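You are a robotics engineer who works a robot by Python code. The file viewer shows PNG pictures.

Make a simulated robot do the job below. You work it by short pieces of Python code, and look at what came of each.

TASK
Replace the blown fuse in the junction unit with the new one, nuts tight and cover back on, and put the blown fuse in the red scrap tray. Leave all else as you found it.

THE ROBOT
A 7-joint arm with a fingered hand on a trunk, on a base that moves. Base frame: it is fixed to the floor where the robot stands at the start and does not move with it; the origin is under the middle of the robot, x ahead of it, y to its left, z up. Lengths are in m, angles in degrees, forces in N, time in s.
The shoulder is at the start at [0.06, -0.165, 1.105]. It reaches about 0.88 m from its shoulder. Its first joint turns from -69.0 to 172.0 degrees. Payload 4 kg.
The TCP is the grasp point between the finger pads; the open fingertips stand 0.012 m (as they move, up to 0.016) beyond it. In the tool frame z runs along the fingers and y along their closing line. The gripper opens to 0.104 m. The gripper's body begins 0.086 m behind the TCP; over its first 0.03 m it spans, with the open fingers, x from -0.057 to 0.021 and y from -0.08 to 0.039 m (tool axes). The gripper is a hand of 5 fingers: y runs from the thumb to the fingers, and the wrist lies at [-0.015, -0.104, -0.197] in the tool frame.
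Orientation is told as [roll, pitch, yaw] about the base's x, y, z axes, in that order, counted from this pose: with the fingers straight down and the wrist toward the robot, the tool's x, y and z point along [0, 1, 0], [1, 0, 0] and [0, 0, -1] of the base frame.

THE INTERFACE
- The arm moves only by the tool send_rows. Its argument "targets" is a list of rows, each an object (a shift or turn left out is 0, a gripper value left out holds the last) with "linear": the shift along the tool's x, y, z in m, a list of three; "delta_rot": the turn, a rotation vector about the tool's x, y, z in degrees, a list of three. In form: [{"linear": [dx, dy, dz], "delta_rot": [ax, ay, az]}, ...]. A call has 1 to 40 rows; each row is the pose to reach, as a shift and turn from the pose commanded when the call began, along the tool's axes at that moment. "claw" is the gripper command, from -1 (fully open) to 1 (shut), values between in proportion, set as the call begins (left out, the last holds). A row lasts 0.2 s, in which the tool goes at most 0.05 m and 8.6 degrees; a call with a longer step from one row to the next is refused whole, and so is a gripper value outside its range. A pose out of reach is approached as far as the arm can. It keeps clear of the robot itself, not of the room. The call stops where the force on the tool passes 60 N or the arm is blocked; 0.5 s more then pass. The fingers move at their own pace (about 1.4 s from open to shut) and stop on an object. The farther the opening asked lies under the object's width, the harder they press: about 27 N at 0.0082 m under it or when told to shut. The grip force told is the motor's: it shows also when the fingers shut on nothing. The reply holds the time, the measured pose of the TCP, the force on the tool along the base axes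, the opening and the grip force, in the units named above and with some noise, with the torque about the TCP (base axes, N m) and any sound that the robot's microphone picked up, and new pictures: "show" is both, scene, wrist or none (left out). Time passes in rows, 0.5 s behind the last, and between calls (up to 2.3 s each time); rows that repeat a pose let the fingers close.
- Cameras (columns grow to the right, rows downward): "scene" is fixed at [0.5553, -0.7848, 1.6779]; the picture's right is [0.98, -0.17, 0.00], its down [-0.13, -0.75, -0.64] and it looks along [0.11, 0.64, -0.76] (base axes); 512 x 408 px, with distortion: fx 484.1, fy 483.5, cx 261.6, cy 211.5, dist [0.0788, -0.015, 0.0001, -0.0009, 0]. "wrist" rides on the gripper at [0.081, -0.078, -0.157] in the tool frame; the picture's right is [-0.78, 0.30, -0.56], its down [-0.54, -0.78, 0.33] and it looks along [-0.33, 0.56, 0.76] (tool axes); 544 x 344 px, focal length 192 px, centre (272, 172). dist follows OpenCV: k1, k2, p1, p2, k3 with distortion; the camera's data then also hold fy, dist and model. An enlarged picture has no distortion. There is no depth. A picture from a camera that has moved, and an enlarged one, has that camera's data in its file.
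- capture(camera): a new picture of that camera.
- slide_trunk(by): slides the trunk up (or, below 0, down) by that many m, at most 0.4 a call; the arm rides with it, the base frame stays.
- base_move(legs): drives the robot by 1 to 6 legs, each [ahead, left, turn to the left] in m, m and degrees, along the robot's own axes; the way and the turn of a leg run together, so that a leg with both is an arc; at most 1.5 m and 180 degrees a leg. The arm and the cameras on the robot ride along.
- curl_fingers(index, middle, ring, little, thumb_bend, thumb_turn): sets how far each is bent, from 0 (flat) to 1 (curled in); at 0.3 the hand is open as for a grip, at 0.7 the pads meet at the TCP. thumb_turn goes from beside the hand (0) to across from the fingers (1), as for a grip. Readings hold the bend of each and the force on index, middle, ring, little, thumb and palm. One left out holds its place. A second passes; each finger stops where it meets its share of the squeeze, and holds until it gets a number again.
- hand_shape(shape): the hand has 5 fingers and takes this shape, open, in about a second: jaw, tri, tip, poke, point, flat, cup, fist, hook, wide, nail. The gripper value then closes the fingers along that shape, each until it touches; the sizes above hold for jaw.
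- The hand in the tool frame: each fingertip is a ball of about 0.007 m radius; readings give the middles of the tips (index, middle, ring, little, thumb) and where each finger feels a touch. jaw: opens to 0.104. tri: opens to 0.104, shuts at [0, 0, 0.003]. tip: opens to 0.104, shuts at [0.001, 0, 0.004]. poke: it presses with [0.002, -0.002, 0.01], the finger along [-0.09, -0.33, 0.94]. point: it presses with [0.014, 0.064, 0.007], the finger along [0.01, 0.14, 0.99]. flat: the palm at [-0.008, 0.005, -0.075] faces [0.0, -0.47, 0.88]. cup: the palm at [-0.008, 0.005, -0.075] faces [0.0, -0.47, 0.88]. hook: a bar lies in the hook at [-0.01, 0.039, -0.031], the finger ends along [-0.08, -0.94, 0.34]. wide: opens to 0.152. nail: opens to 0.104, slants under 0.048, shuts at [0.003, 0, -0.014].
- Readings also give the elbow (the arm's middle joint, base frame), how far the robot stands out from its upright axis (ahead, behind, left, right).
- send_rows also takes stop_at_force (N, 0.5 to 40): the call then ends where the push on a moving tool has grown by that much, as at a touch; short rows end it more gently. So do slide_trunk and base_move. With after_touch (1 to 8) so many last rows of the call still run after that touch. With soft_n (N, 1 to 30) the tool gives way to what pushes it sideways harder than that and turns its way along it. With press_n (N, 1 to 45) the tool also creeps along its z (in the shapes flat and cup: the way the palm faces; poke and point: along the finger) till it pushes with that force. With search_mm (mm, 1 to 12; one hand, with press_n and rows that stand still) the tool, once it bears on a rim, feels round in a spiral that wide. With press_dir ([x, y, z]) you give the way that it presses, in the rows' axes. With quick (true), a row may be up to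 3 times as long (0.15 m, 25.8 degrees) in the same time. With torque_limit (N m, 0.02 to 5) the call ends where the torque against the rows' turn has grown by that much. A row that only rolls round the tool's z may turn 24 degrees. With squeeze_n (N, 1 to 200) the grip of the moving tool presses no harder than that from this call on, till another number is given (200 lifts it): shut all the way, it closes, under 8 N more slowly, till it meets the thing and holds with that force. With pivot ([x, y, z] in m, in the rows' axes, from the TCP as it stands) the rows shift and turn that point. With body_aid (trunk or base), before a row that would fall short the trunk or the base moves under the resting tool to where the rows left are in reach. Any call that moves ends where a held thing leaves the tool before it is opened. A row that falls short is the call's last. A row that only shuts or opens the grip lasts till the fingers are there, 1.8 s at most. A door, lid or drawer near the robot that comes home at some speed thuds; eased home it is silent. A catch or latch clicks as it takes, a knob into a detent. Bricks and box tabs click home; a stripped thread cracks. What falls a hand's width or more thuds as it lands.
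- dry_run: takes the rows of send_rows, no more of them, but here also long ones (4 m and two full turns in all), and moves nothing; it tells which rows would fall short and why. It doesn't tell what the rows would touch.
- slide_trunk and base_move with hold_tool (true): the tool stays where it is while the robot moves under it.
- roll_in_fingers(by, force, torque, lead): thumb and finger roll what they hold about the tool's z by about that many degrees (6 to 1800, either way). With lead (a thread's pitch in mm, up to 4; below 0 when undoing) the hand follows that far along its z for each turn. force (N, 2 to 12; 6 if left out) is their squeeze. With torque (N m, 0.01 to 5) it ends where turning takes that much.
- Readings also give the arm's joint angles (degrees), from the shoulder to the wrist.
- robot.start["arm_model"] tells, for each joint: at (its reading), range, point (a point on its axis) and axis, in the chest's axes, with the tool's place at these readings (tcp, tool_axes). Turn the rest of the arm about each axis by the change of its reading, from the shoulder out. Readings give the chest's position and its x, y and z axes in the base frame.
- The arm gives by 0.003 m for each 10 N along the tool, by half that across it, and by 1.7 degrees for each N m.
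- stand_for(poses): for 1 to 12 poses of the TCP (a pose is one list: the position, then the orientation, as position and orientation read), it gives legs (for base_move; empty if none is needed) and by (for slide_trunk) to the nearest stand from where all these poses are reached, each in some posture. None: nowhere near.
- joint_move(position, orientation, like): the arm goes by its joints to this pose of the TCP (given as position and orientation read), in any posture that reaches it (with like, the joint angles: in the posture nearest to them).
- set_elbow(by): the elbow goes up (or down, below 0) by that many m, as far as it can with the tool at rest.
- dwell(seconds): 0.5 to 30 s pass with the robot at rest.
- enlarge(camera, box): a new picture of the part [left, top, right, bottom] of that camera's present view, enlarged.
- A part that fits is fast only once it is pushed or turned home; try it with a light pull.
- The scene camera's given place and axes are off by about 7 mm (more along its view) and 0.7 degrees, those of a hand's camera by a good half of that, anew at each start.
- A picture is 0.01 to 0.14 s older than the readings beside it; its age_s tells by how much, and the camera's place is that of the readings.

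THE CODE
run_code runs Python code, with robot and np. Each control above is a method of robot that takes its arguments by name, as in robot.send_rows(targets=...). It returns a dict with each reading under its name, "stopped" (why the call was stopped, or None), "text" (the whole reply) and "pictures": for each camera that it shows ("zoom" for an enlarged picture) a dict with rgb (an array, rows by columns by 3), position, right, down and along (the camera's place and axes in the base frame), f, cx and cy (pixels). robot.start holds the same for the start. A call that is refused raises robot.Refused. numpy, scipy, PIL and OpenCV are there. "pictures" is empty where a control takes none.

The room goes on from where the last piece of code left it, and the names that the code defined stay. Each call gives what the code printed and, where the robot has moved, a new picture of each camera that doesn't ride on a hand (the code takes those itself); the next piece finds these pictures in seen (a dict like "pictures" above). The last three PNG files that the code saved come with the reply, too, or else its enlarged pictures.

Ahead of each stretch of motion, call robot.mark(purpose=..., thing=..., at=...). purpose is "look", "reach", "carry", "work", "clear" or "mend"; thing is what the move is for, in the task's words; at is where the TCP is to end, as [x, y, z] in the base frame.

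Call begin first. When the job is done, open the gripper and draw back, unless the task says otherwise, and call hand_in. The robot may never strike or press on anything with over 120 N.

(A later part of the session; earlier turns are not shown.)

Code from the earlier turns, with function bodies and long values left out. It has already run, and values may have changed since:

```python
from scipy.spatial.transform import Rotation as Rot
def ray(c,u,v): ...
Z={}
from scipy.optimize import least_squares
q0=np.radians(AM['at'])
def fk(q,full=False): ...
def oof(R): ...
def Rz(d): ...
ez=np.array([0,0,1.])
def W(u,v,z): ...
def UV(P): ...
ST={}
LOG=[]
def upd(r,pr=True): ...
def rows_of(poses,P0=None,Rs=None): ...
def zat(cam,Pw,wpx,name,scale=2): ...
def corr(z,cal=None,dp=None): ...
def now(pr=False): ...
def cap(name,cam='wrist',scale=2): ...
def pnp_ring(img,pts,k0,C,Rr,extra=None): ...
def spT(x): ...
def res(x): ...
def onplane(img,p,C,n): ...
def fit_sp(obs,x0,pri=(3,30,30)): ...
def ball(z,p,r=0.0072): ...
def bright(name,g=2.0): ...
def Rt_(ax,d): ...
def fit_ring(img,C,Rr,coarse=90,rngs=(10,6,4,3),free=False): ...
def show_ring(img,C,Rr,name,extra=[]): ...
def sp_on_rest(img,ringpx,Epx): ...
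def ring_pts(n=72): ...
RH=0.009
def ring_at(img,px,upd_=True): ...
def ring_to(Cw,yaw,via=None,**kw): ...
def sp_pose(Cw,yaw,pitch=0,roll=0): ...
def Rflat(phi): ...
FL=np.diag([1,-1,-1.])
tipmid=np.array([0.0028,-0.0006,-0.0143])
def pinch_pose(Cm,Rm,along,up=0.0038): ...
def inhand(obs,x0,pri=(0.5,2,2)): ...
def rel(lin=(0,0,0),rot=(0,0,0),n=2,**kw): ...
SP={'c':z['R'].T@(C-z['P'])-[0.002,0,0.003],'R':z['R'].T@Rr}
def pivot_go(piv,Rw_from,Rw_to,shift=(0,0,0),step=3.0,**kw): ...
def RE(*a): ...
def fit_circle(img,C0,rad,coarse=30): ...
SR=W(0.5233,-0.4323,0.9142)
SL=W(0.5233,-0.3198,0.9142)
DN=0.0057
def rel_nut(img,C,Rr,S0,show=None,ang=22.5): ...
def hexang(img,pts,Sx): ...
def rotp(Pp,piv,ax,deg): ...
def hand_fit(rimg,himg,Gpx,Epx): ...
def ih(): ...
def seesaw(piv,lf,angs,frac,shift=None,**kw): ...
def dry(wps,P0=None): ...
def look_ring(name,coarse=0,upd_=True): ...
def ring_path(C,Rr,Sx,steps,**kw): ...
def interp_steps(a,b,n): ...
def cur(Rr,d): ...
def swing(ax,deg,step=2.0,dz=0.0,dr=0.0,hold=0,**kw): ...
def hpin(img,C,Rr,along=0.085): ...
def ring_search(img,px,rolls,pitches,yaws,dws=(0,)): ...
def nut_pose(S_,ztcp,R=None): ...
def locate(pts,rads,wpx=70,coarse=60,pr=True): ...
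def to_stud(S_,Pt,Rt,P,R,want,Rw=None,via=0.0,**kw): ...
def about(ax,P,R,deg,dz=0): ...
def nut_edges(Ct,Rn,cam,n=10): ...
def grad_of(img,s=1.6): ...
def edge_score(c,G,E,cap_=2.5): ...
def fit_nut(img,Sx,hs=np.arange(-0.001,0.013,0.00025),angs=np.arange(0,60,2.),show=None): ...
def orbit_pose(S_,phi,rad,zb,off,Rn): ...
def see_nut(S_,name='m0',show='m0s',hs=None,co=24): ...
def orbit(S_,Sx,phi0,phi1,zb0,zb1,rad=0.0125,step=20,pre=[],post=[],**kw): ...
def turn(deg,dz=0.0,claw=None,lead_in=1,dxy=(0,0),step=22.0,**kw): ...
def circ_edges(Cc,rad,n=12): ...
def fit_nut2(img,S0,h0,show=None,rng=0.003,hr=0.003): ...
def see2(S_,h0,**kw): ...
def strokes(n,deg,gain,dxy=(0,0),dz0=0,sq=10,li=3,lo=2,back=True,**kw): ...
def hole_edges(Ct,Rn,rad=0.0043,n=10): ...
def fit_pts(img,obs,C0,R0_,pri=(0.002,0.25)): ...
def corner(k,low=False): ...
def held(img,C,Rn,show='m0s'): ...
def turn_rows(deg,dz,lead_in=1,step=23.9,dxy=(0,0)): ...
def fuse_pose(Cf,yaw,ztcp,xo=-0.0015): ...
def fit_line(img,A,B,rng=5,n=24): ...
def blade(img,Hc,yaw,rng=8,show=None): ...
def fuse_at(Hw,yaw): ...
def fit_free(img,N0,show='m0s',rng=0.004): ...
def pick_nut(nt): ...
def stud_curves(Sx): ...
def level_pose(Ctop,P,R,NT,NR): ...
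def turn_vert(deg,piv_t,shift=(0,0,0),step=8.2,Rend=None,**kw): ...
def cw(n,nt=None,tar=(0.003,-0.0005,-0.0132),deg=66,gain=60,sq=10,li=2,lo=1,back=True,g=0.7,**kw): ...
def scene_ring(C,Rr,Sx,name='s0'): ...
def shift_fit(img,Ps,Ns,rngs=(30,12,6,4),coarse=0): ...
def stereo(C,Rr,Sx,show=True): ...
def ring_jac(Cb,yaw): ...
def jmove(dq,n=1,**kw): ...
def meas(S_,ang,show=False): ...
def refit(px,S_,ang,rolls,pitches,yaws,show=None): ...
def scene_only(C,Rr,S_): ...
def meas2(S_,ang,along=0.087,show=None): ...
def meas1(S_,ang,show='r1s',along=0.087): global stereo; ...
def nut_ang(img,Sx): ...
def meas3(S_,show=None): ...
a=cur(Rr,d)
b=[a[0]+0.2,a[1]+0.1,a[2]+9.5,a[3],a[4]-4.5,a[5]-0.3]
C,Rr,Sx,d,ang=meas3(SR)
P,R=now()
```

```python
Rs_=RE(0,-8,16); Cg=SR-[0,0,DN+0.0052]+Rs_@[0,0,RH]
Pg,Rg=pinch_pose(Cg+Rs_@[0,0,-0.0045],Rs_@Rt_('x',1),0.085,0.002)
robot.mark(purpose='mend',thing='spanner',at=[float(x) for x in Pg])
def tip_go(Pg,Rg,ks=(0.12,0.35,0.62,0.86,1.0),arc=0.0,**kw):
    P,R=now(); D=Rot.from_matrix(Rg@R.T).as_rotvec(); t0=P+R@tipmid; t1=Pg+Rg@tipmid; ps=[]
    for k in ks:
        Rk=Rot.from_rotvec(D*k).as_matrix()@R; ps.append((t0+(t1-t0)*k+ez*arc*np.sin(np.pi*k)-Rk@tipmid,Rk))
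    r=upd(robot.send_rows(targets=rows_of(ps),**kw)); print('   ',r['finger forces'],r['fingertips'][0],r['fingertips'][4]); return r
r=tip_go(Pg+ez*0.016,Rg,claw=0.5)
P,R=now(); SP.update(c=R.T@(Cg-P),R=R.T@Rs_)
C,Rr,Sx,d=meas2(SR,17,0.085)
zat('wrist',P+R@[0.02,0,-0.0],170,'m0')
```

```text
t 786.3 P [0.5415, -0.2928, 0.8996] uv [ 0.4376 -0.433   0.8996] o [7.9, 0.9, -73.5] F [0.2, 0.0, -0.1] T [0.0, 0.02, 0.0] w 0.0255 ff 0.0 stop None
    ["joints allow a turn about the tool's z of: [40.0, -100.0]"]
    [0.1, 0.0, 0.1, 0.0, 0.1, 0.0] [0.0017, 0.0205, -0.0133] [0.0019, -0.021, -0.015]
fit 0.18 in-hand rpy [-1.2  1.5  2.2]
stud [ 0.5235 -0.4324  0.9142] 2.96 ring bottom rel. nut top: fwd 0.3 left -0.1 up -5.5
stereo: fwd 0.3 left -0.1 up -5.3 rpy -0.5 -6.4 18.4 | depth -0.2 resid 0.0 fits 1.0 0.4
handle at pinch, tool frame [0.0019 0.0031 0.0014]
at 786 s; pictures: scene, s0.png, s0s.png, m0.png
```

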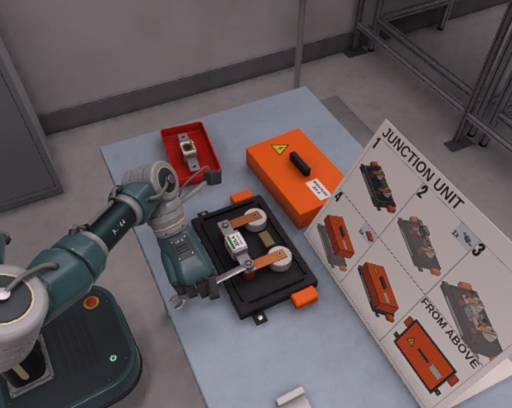

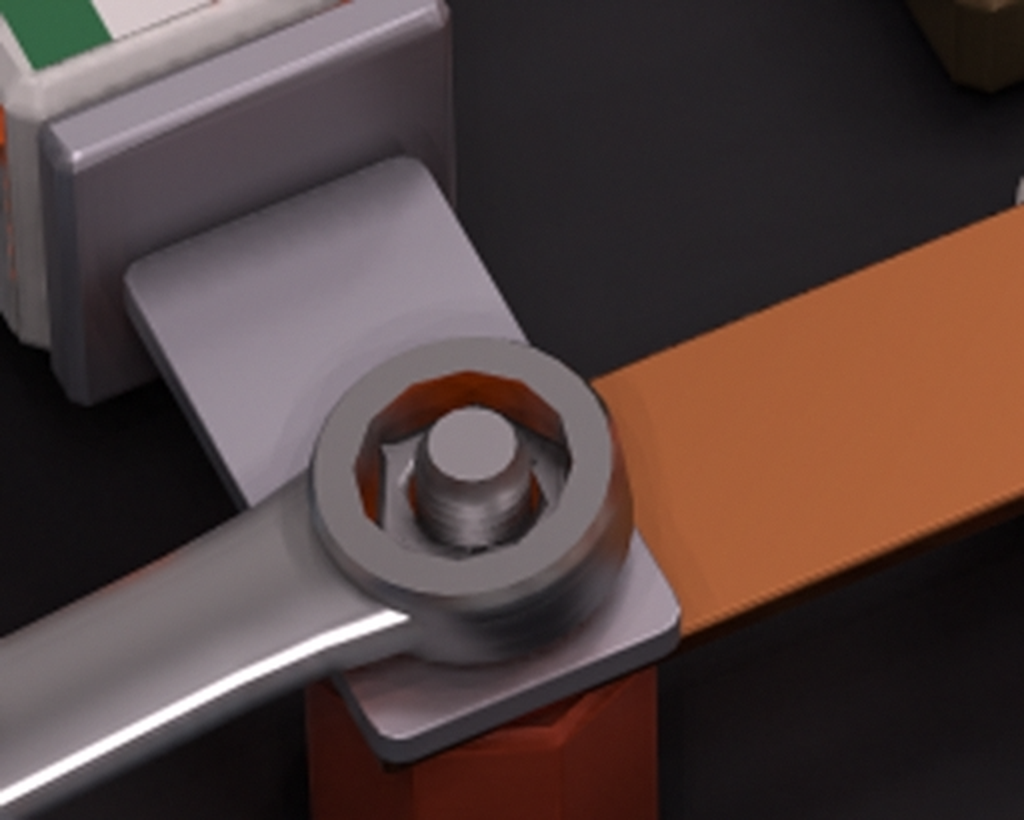

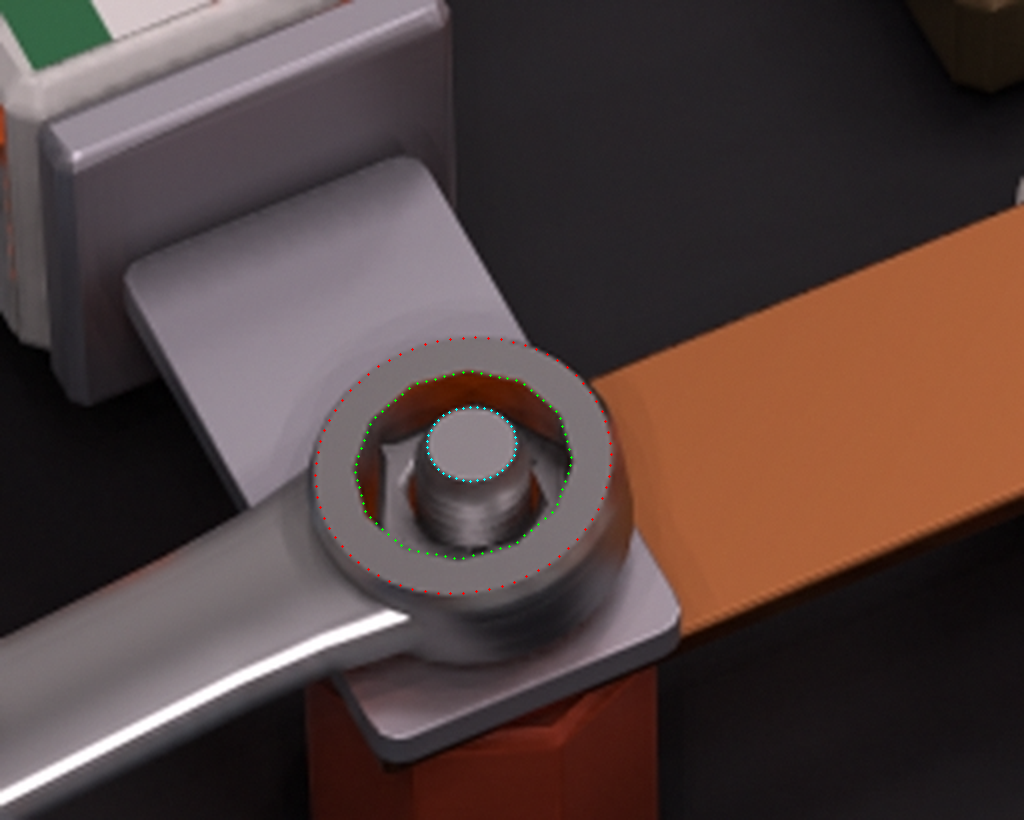

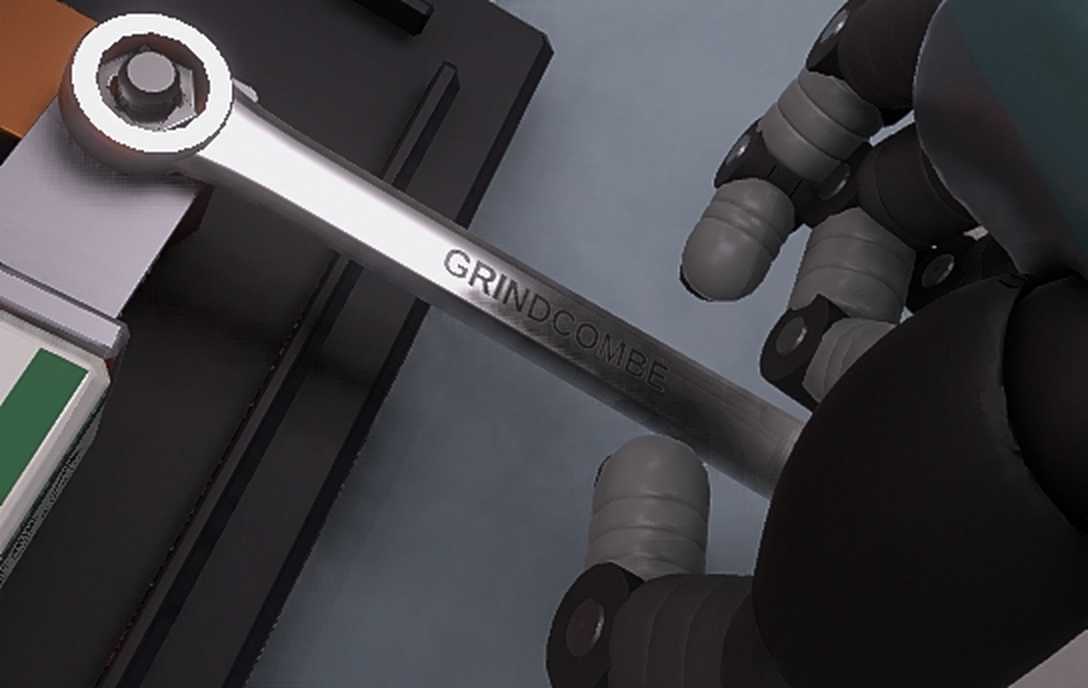

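```python
z=Z['m0']; c=corr(z)
def tool_pt(px,x):
    o,d_=ray(c,*px); o=z['R'].T@(o-z['P']); d_=z['R'].T@d_; return (o+d_*(x-o[0])/d_[0]).round(4)
for n,px,x in (('thumb tip',(652,492),0.002),('thumb IP',(585,628),0.011),('index tip',(724,258),0.002),('index DIP',(740,153),0.010),('index PIP',(832,30),0.011),('middle DIP',(793,337),-0.001),('middle PIP',(838,184),-0.001)):
    print(n,tool_pt(px,x))
for ry in (46,0,-15,-30,-47):
    Rm=RE(0,0,ry); Pq,Rq=pinch_pose(SL-[0,0,0.0077],Rm,0.095,-0.011)
    print(ry,Pq.round(3),oof(Rq).round(0),end=' '); 
now()
wp=[]
for ry in (46,20,0,-15,-30,-40,-50):
    wp.append(pinch_pose(SL-[0,0,0.0077],RE(0,0,ry),0.095,-0.011))
print(robot.dry_run(targets=rows_of(wp))['text'])
```

```text
thumb tip [ 0.002  -0.0203 -0.014 ]
thumb IP [ 0.011  -0.0443 -0.025 ]
index tip [ 0.002   0.0209 -0.0125]
index DIP [ 0.01    0.0332 -0.0212]
index PIP [ 0.011   0.0494 -0.0388]
middle DIP [-0.001   0.0019 -0.0331]
middle PIP [-0.001   0.0292 -0.0337]
46 [ 0.525 -0.231  0.881] [  0.   0. -44.] 0 [ 0.494 -0.161  0.881] [  0.   0. -90.] -15 [ 0.497 -0.135  0.881] [   0.    0. -105.] -30 [ 0.507 -0.112  0.881] [   0.    0. -120.] -47 [ 0.525 -0.089  0.881] [   0.    0. -137.] would fall short: row 3, 4, 5, 6, 7 (row 3: joint 6, 7 at its end (1 is at the shoulder); short by 0.003 m and 1.0 degrees; another posture of the arm reaches the last pose; with body_aid the robot looks for a place from which the rows are in reach)
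fingertips at the last pose, as now bent (base frame): [[0.515, -0.099, 0.894], [0.527, -0.075, 0.928], [0.519, -0.061, 0.937], [0.512, -0.051, 0.943], [0.547, -0.072, 0.896]]
at 786 s; pictures: scene
```

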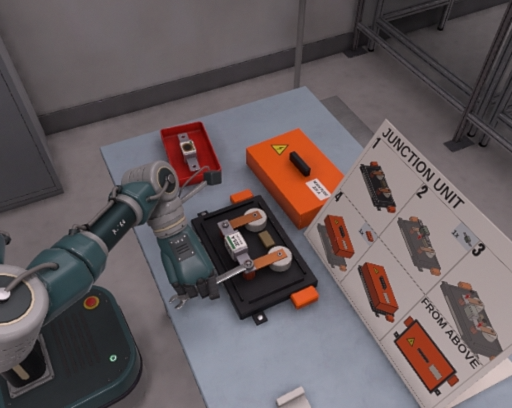

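```python
r=ST['r']; print(r['joint angles'],r['elbow'],r['chest position'])
A=np.array(r['chest axes']).T; cp=np.array(r['chest position']); qn=np.array(r['joint angles'],float)
rng_=np.array(robot.start['arm_model']['range'])
DEG=abs(q0[0])>7
def fkw(q,dz=0,base=(0,0,0)):
    p,Rq=fk(q if DEG else np.radians(q)); Rb=Rz(base[2]); return cp+[base[0],base[1],dz]+Rb@A@p,Rb@A@Rq
print(fkw(qn)[0],ST['P'])
def solve(Pw,Rw,qs,dz=0,base=(0,0,0)):
    def res(q):
        p,Rq=fkw(q,dz,base); m=np.minimum(q-rng_[:,0],rng_[:,1]-q)
        return np.r_[(p-Pw)*1e3,Rot.from_matrix(Rq@Rw.T).as_rotvec(degrees=True)*2,0.1*np.maximum(0,12-m),0.002*(q-qs)]
    s=least_squares(res,np.clip(qs,rng_[:,0]+.1,rng_[:,1]-.1),bounds=(rng_[:,0],rng_[:,1])); return s.x,np.linalg.norm(s.fun[:6])
for dz in (0,0.08,0.15):
  for lean in (0,15):
    q=qn.copy(); print('trunk',dz,'lean',lean)
    for ry in (46,20,0,-15,-30,-47):
        Pq,Rq=pinch_pose(SL-[0,0,0.0077],RE(lean,0,ry),0.09,-0.005); q,e=solve(Pq,Rq,q,dz)
        if ry in (46,0,-30,-47): print('  ',ry,q.round(0),round(e,1))
```

```text
[-3.6, 79.2, -21.6, 126.9, 35.4, -98.7, 138.6] [0.3044, -0.4649, 1.1753] [0.0699, -0.0277, 1.2476]
[ 0.5404 -0.2926  0.9009] [ 0.5406 -0.2925  0.8994]
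trunk 0 lean 0
   46 [  5.  72. -32. 131.  25. -98. 113.] 0.0
   0 [  61.   59.  -87.  121.   62. -115.  172.] 3.4
   -30 [  55.   53.  -72.  104.   78. -115.  172.] 43.6
   -47 [ 104.   31. -147.   85.  132.  -83.  172.] 41.1
trunk 0 lean 15
   46 [  1.  77. -23. 127.  45. -87. 107.] 0.0
   0 [  44.   66.  -66.  125.   60. -106.  165.] 0.0
   -30 [  22.   52.  -32.  117.   59. -115.  172.] 29.9
   -47 [  13.   41.  -16.  116.   51. -115.  172.] 52.5
trunk 0.08 lean 0
   46 [  3.  65. -39. 122.  14. -91. 114.] 0.0
   0 [  45.   54.  -80.  112.   49. -112.  170.] 0.1
   -30 [  34.   46.  -56.   99.   58. -115.  172.] 31.3
   -47 [  36.   41.  -50.   87.   64. -115.  172.] 50.5
trunk 0.08 lean 15
   46 [  0.  69. -31. 118.  35. -81. 107.] 0.0
   0 [  25.   59.  -55.  117.   46. -103.  160.] 0.0
   -30 [  15.   41.  -32.  109.   42. -115.  172.] 13.0
   -47 [   8.   29.  -16.  107.   32. -115.  172.] 31.5
trunk 0.15 lean 0
   46 [  2.  59. -44. 111.   8. -84. 116.] 0.0
   0 [  32.   48.  -71.  101.   37. -108.  164.] 0.0
   -30 [  25.   36.  -49.   89.   42. -115.  172.] 14.9
   -47 [  22.   29.  -34.   82.   39. -115.  172.] 31.6
trunk 0.15 lean 15
   46 [  1.  63. -37. 108.  27. -75. 106.] 0.0
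   0 [   7.   45.  -36.  107.   28. -103.  146.] 0.0
   -30 [  10.   29.  -26.   98.   24. -115.  165.] 0.1
   -47 [  10.   21.  -17.   93.   20. -115.  172.] 9.0
at 786 s; pictures: none, as the robot has not moved
```

```python
z=Z['r1']; Cm=C+Rr@[0,0,-0.0045]; Rm=RE(0,-6.4,18.4)
Pg,Rg=pinch_pose(Cm,Rm,0.098,-0.0105); P1,_=pinch_pose(Cm,Rm,0.098,0.004)
robot.mark(purpose='reach',thing='spanner',at=[float(x) for x in Pg])
P,R=z['P'],z['R']; ST['P'],ST['R']=P.copy(),R.copy()
ps=[(P+(P1-P)*k,Rot.from_rotvec(k*Rot.from_matrix(Rg@R.T).as_rotvec()).as_matrix()@R) for k in (0.3,0.68,1)]+[(P1+(Pg-P1)*k,Rg) for k in (0.28,0.5,0.66,0.78,0.89,1)]
r=upd(robot.send_rows(targets=rows_of(ps),stop_at_force=1.5)); print(r['finger forces'],r['fingertips'])
P,R=now(); SP.update(c=R.T@(C-P),R=R.T@Rr)
C,Rr,Sx,d=meas2(SR,17,0.098)
zat('wrist',P+R@[0.0,0,-0.02],110,'m0')
```

```text
t 788.8 P [0.5326, -0.2987, 0.8726] uv [ 0.4274 -0.4362  0.8726] o [6.7, 0.1, -71.6] F [-0.2, 0.4, 0.2] T [0.0, 0.02, 0.01] w 0.0255 ff 0.1 stop None
    ["joints allow a turn about the tool's z of: [50.0, -100.0]"]
[0.0, 0.0, 0.0, 0.1, 0.1, 0.0] [[0.0017, 0.0205, -0.0133], [-0.0095, -0.0048, -0.0469], [-0.0243, -0.0072, -0.0568], [-0.0372, -0.008, -0.0618], [0.0019, -0.021, -0.015]]
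fit 0.14 in-hand rpy [-1.7 -1.7  0.3]
stud [ 0.5248 -0.4333  0.9142] 3.0 ring bottom rel. nut top: fwd -0.2 left 1.2 up -2.8
stereo: fwd 0.3 left -0.1 up -4.7 rpy -1.7 -8.3 18.5 | depth 2.4 resid 0.0 fits 0.8 0.3
handle at pinch, tool frame [ 0.0026  0.0003 -0.0204]
at 789 s; pictures: scene, s0.png, s0s.png, m0.png
```

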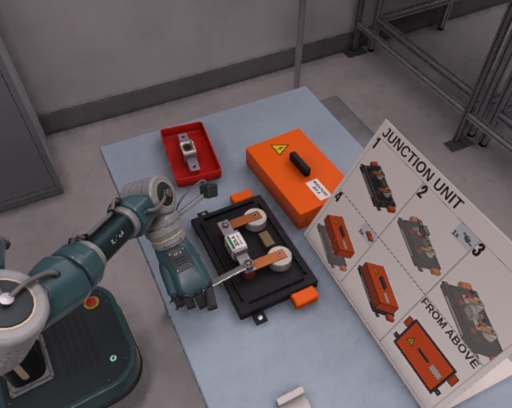

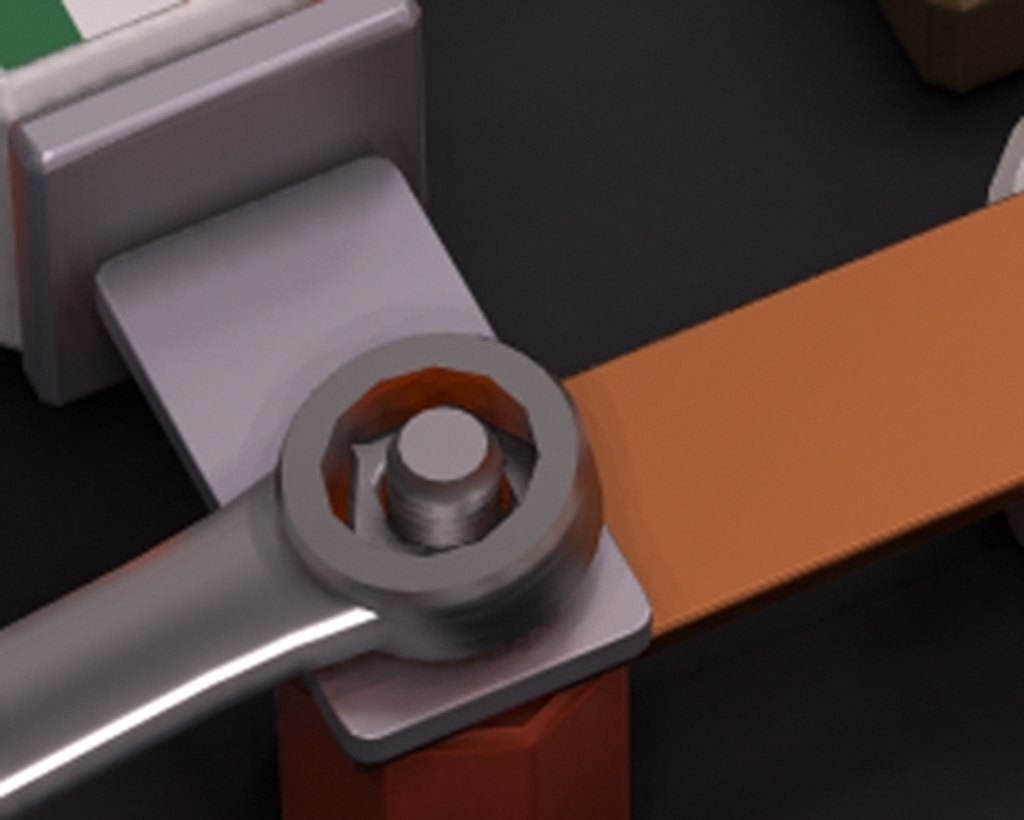

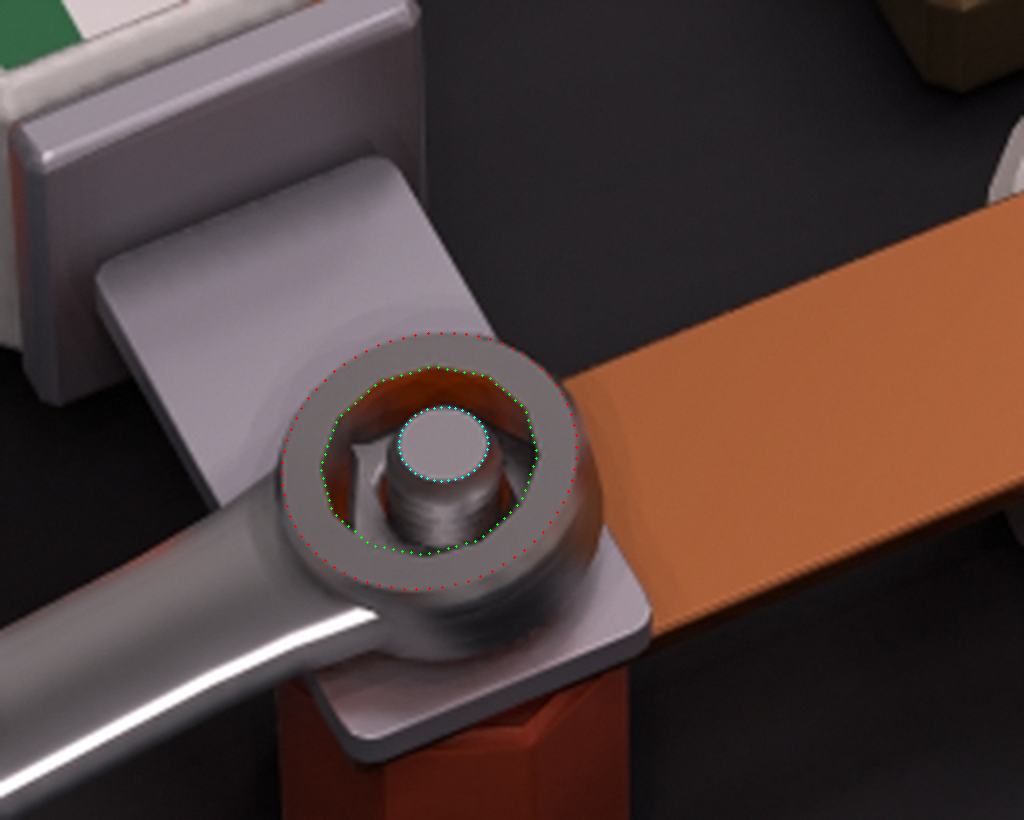

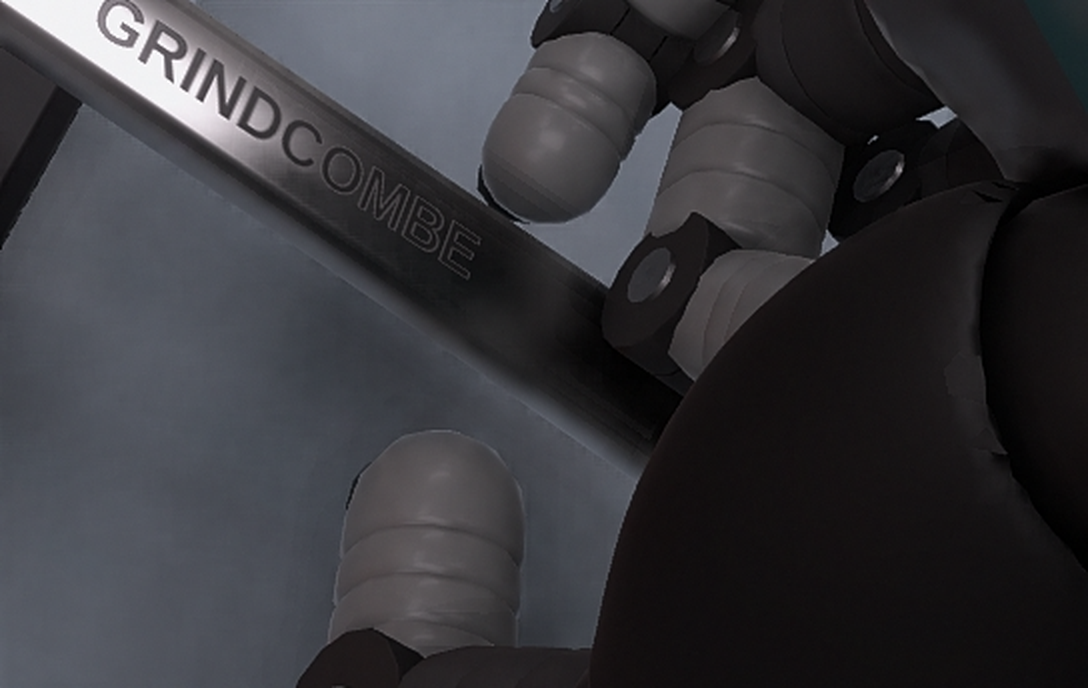

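```python
r=upd(robot.send_rows(targets=[{'linear':[0,0,h]} for h in (0.0007,0.0014,0.002,0.002,0.002)],claw=1,squeeze_n=4)); print(r['finger forces'],r['fingertips'])
C,Rr,Sx,d=meas2(SR,17,0.098)
P,R=now(); zat('wrist',P+R@[0.0,0,-0.02],110,'m0')
```

```text
t 791.3 P [0.5328, -0.2988, 0.8694] uv [ 0.4275 -0.4363  0.8694] o [6.7, 0.0, -71.6] F [-0.3, -0.2, -0.4] T [-0.02, 0.03, 0.0] w 0.0001 ff 3.8 stop None
    ['mean force: [0.12, 0.43, -0.05]', "joints allow a turn about the tool's z of: [50.0, -100.0]"]
[0.0, 0.0, 0.0, 0.0, 0.1, 0.0] [[0.0049, 0.0018, -0.0152], [-0.0089, -0.0032, -0.0546], [-0.0245, -0.006, -0.0616], [-0.0362, -0.0074, -0.0681], [0.0023, -0.01, -0.0167]]
fit 0.14 in-hand rpy [-0.1 -1.   0.5]
stud [ 0.5232 -0.4318  0.9142] 2.98 ring bottom rel. nut top: fwd -0.1 left 0.8 up -3.3
stereo: fwd 0.2 left 0.1 up -4.4 rpy -0.0 -7.6 18.9 | depth 1.3 resid 0.0 fits 0.7 0.3
handle at pinch, tool frame [ 0.0028  0.0004 -0.0251]
at 791 s; pictures: scene, s0.png, s0s.png, m0.png
```

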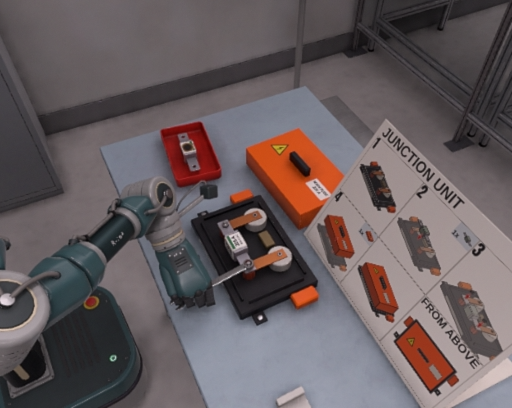

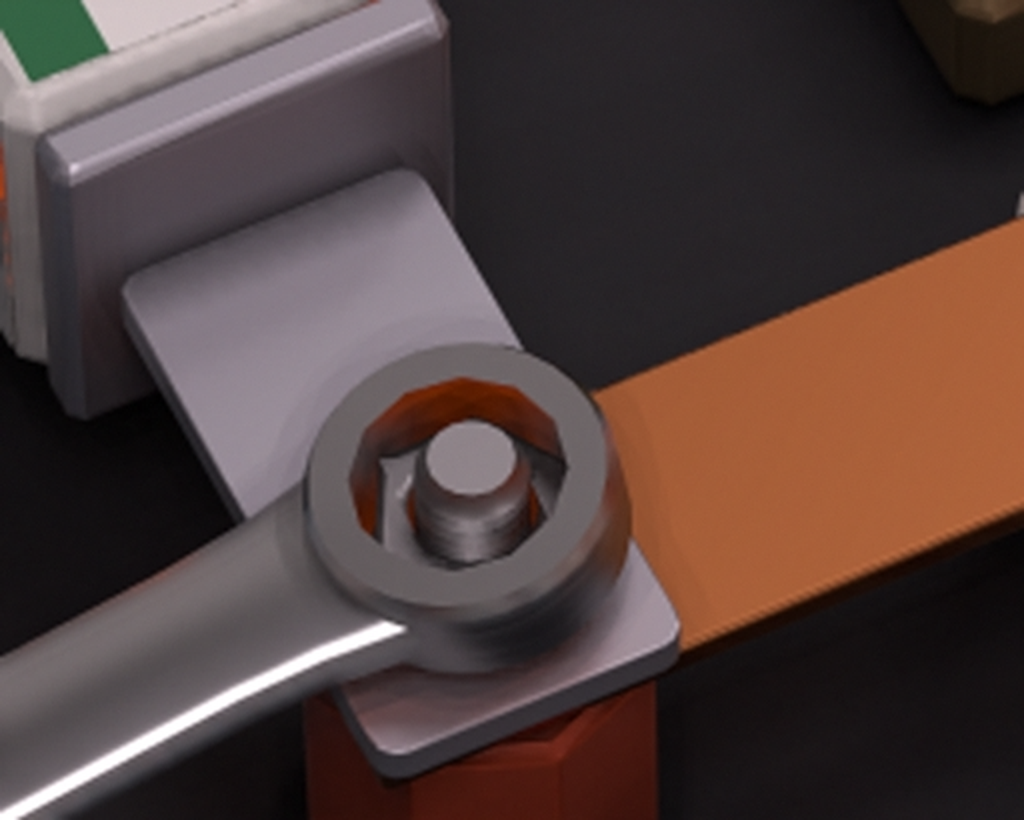

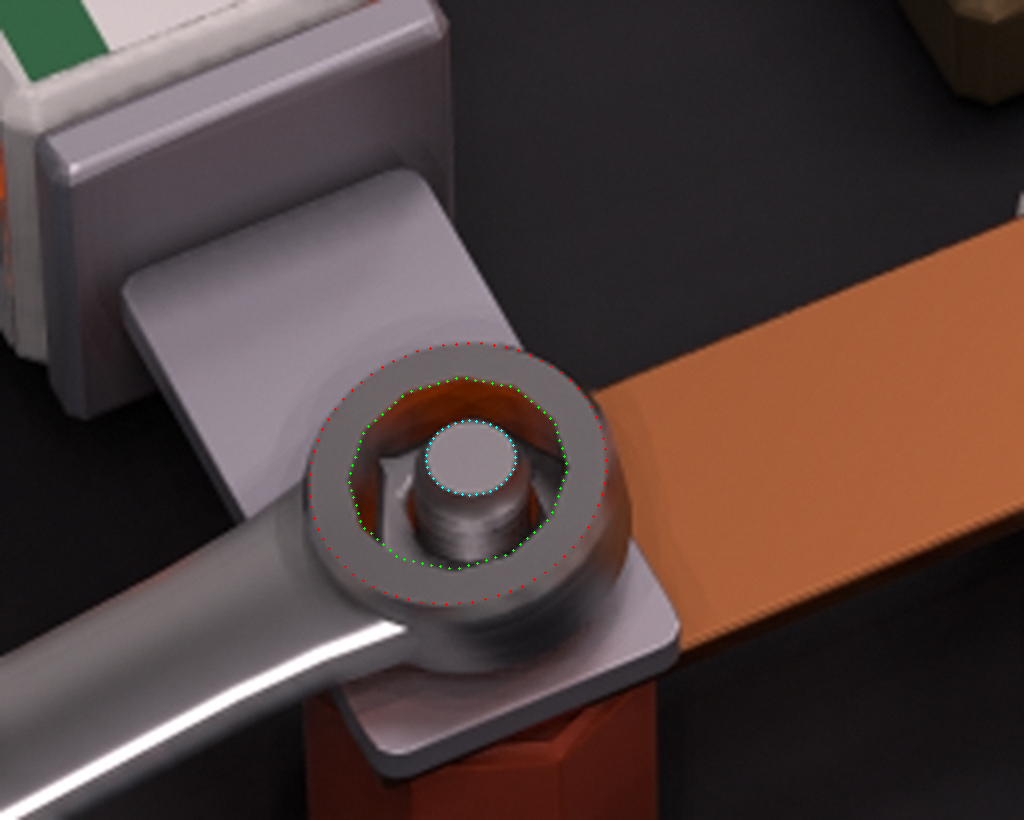

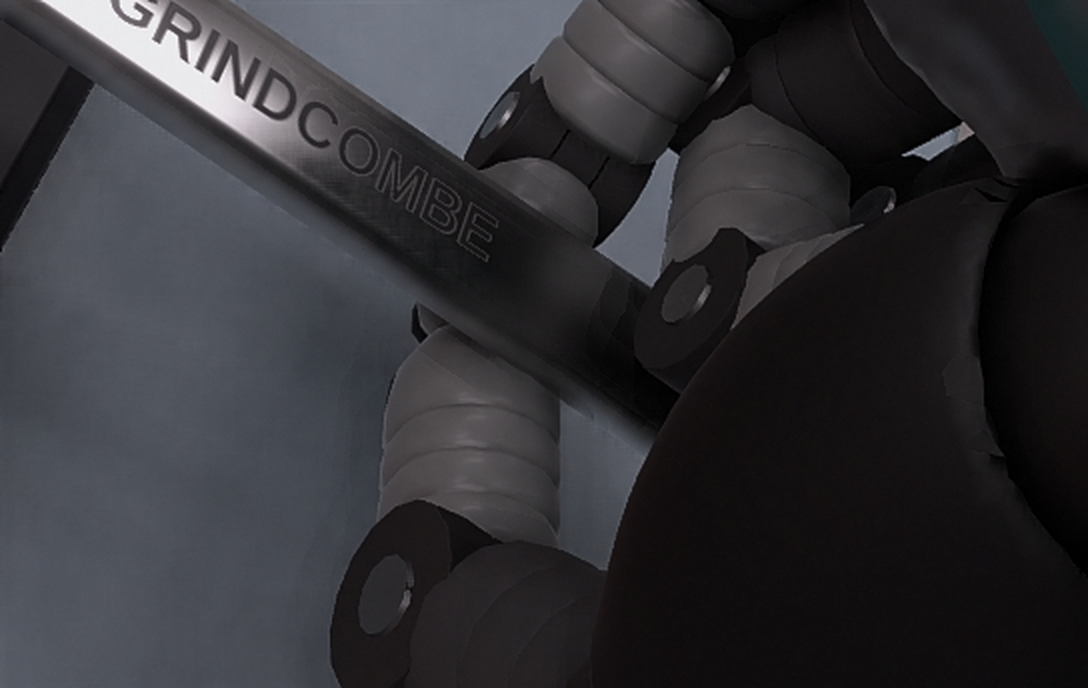

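```python
CR=np.array([0.0035,-0.002,-0.0155])
def cradle_pose(Cb,yaw,pitch,ihp,D=0.098,lean=0,side=0.0):
    """hand pose with the spanner's ring bottom at Cb; ihp = in-hand pitch (nose down +)"""
    Rs=RE(0,pitch,yaw); pc=Cb+Rs@[-D,side,0.0045-0.0088]; Rh=RE(0,pitch-ihp,yaw)@Rt_('x',lean)@FL
    return pc-Rh@CR,Rh
z=Z['r1']; P,R=z['P'],z['R']; Cb=C+Rr@[0,0,-RH]
print('ball line in spanner frame',Rr.T@(P+R@CR-Cb))
def cr_go(seq,n,**kw):
    """seq: list of (Cb,yaw,pitch,ihp,D); starts from the present pose"""
    P,R=ST['P'],ST['R']; ps=[]; a=seq[0]; P0,R0_=cradle_pose(*a); dP=(P+R@CR)-(P0+R0_@CR); dR=Rot.from_matrix(R@R0_.T).as_rotvec(); N=sum(n); j=0
    for b,m in zip(seq[1:],n):
        for i in range(1,m+1):
            j+=1; k=i/m; s=[np.array(x)*(1-k)+np.array(y)*k for x,y in zip(a,b)]; Pk,Rk=cradle_pose(s[0],*[float(v) for v in s[1:]]); f=max(0,1-j/min(N,3))
            Rk2=Rot.from_rotvec(dR*f).as_matrix()@Rk; ps.append((Pk+Rk@CR+dP*f-Rk2@CR,Rk2))
        a=b
    r=upd(robot.send_rows(targets=rows_of(ps),**kw)); print('   ',r['finger forces']); return r
ST['P'],ST['R']=P.copy(),R.copy()
robot.mark(purpose='carry',thing='spanner',at=[float(x) for x in P+ez*0.03])
r=cr_go([(Cb,18.4,-7.6,-1,0.0975),(Cb+ez*0.001,17.5,1.0,16,0.098)],[6],stop_at_force=3)
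SP.update(c=ST['R'].T@(Cb+ez*0.01-ST['P']),R=ST['R'].T@RE(0,1,17.5))
C,Rr,Sx,d=meas2(SR,17,0.098)
P,R=now(); zat('wrist',P+R@[0.0,0,-0.02],110,'m0')
```

```text
ball line in spanner frame [-0.0974  0.0024 -0.0051]
t 792.0 P [0.5332, -0.2983, 0.8699] uv [ 0.428  -0.436   0.8699] o [6.6, 0.1, -71.6] F [0.2, 0.4, 0.3] T [0.01, -0.02, 0.0] w 0.0001 ff 3.9 stop stopped in row 1: the held thing left the tool; the commanded pose is now the measured one
    ["joints allow a turn about the tool's z of: [50.0, -100.0]", 'stopped in row 1: the held thing left the tool; the commanded pose is now the measured one']
    [0.0, 0.0, 0.0, 0.0, 0.0, 0.1]
fit 0.11 in-hand rpy [ 0.2 -1.5  0.4]
stud [ 0.5225 -0.4321  0.9142] 2.96 ring bottom rel. nut top: fwd 0.1 left 0.5 up -3.7
stereo: fwd 0.2 left 0.0 up -4.4 rpy 0.4 -7.9 18.7 | depth 0.8 resid 0.0 fits 0.8 0.3
handle at pinch, tool frame [ 0.0022  0.0004 -0.0244]
at 792 s; pictures: scene, s0.png, s0s.png, m0.png
```

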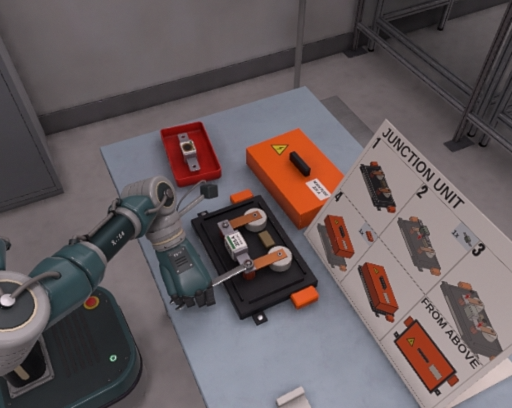

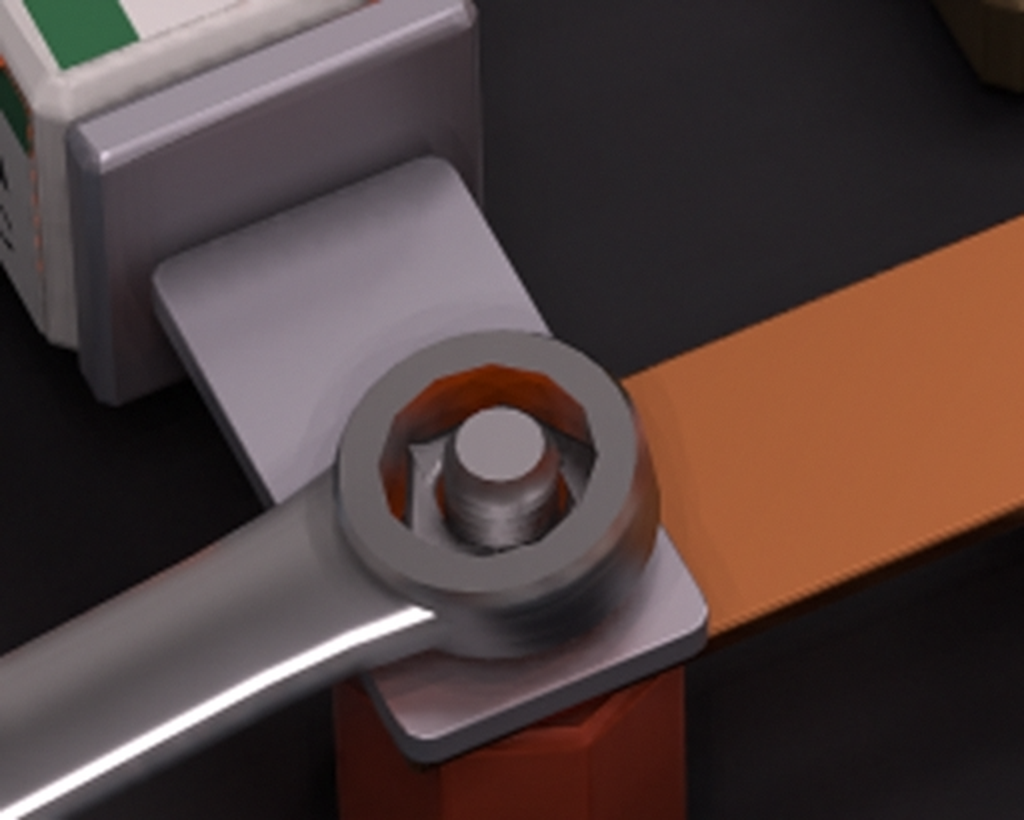

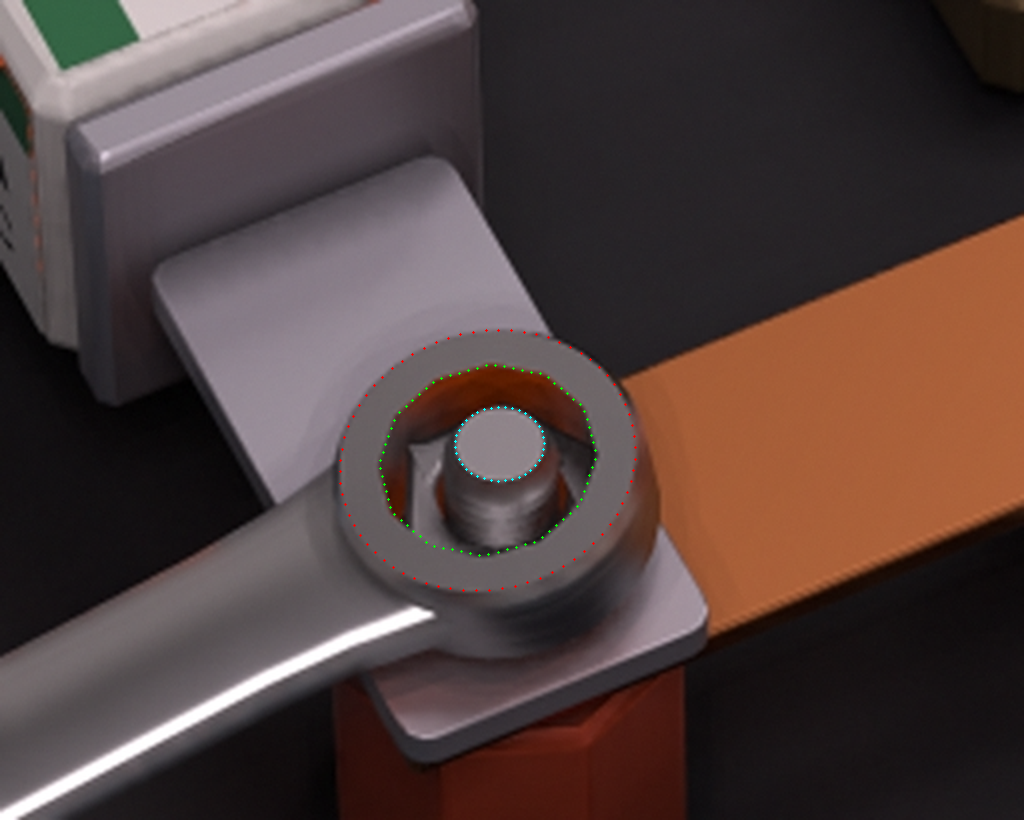

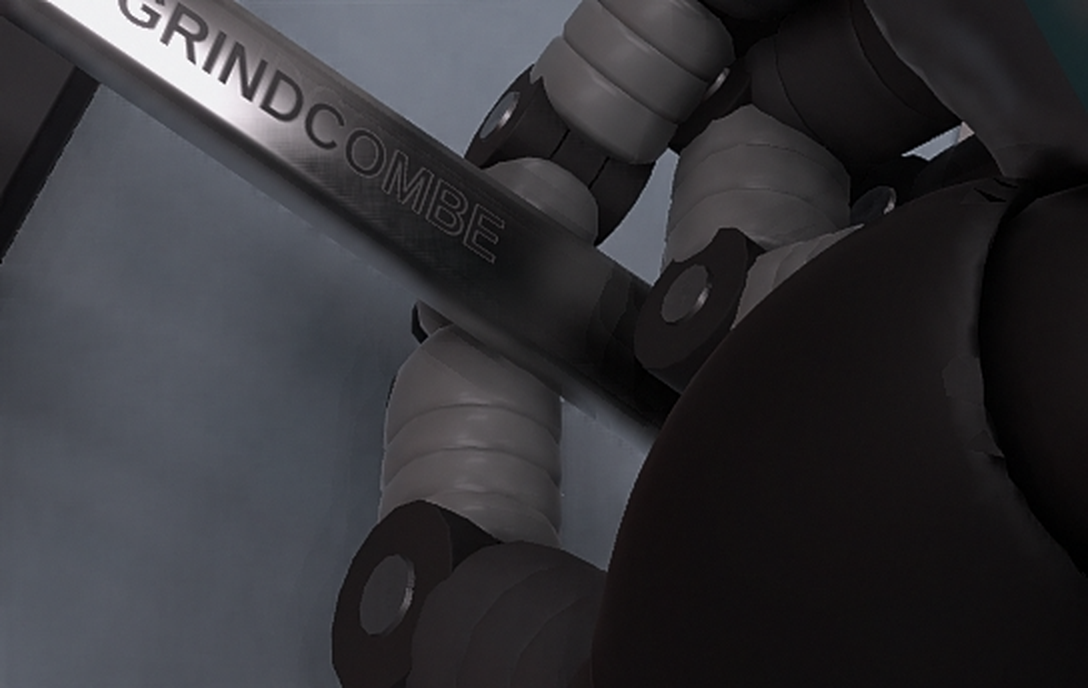

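```python
import inspect
z=cap('w0'); 
s=zat('scene',W(0.48,-0.43,0.89),130,'s0')
print(now(True))
print(SP)
r=LOG[-1] if isinstance(LOG,list) else None
print(type(r)); 
try: print(r['text'])
except Exception as e: print(r)
```

```text
now [ 0.5308 -0.2986  0.8707] uv [ 0.4256 -0.4356  0.8707] [  6.36   0.17 -71.75]
(array([ 0.5308, -0.2986,  0.8707]), array([[ 0.944 ,  0.3131,  0.1043],
       [ 0.3109, -0.9497,  0.0375],
       [ 0.1108, -0.003 , -0.9938]]))
{'c': array([ 0.0999, -0.0008, -0.0321]), 'R': array([[ 0.9996, -0.0079, -0.026 ],
       [-0.0078, -1.    ,  0.0042],
       [-0.026 , -0.004 , -0.9997]])}
<class 'dict'>
{'stopped': 'stopped in row 1: the held thing left the tool; the commanded pose is now the measured one', 'clock': 792.0, 'position': [0.5332, -0.2983, 0.8699], 'orientation': [6.6, 0.1, -71.6], 'wrist_force': [0.2, 0.4, 0.3], 'torque': [0.01, -0.02, 0.0], 'gripper_width': 0.0001, 'finger_force': 3.9, 'shape': 'nail', 'bend': [0.77, 0.98, 1.0, 1.0, 0.5, 1.0], 'finger forces': [0.0, 0.0, 0.0, 0.0, 0.0, 0.1], 'fingertips': [[0.0049, 0.0018, -0.0152], [-0.0089, -0.0032, -0.0546], [-0.0245, -0.006, -0.0616], [-0.0362, -0.0074, -0.0681], [0.0025, -0.0088, -0.0158]], 'joint angles': [-6.0, 77.7, -24.2, 125.1, 30.9, -96.1, 137.8], 'elbow': [0.2985, -0.464, 1.1659], "joints allow a turn about the tool's z of": [50.0, -100.0], 'trunk travel left (down, up)': [-0.742, 0.168], 'robot x, y, heading': [0.0668, -0.0252, 19.9], 'stands out': [0.368, 0.24, 0.24, 0.575], 'chest position': [0.0699, -0.0278, 1.2476], 'chest axes': [[0.9408, 0.339, -0.001], [-0.339, 0.9408, 0.0038], [0.0023, -0.0032, 1.0]], 'stopped in row 1': 'the held thing left the tool; the commanded pose is now the measured one'}
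at 792 s; pictures: w0.png, s0.png
```

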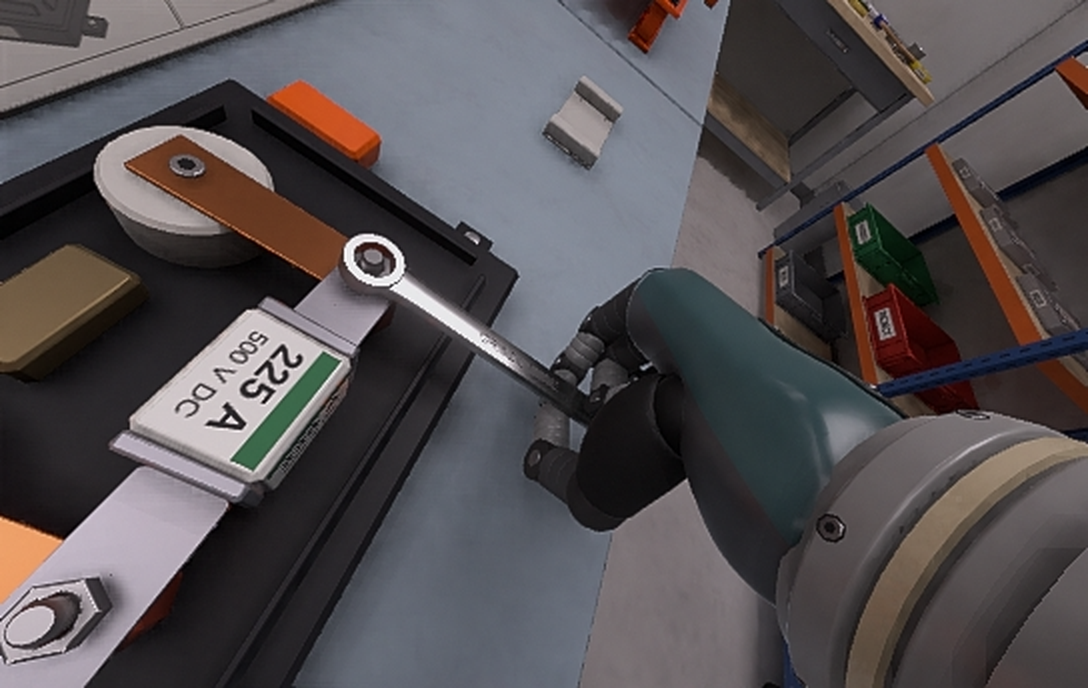

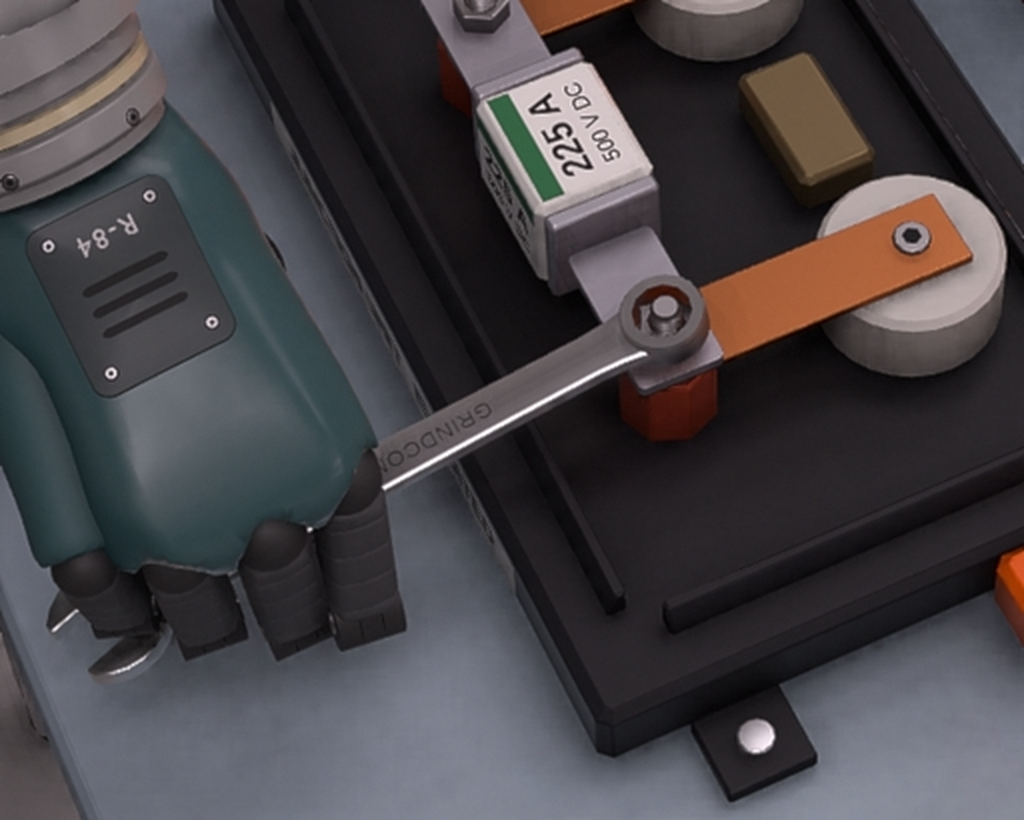

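```python
C,Rr,Sx,d=meas2(SR,17,0.098,'r1s'); print(np.round(cur(Rr,d),1)); print(C,Sx, UV(Sx))
```

```text
fit 0.14 in-hand rpy [ 0.2 -1.5  0.4]
stud [ 0.5224 -0.4321  0.9142] 2.96 ring bottom rel. nut top: fwd 0.1 left 0.5 up -3.7
stereo: fwd 0.2 left 0.0 up -4.4 rpy 0.3 -7.8 18.7 | depth 0.8 resid 0.0 fits 0.8 0.3
handle at pinch, tool frame [ 0.0022  0.0004 -0.0244]
[ 0.2  0.  -4.4  0.3 -7.8 18.7]
[ 0.6218 -0.2684  0.913 ] [ 0.6227 -0.2681  0.9142] [ 0.5224 -0.4321  0.9142]
at 792 s; pictures: r1s.png, s0.png, s0s.png
```

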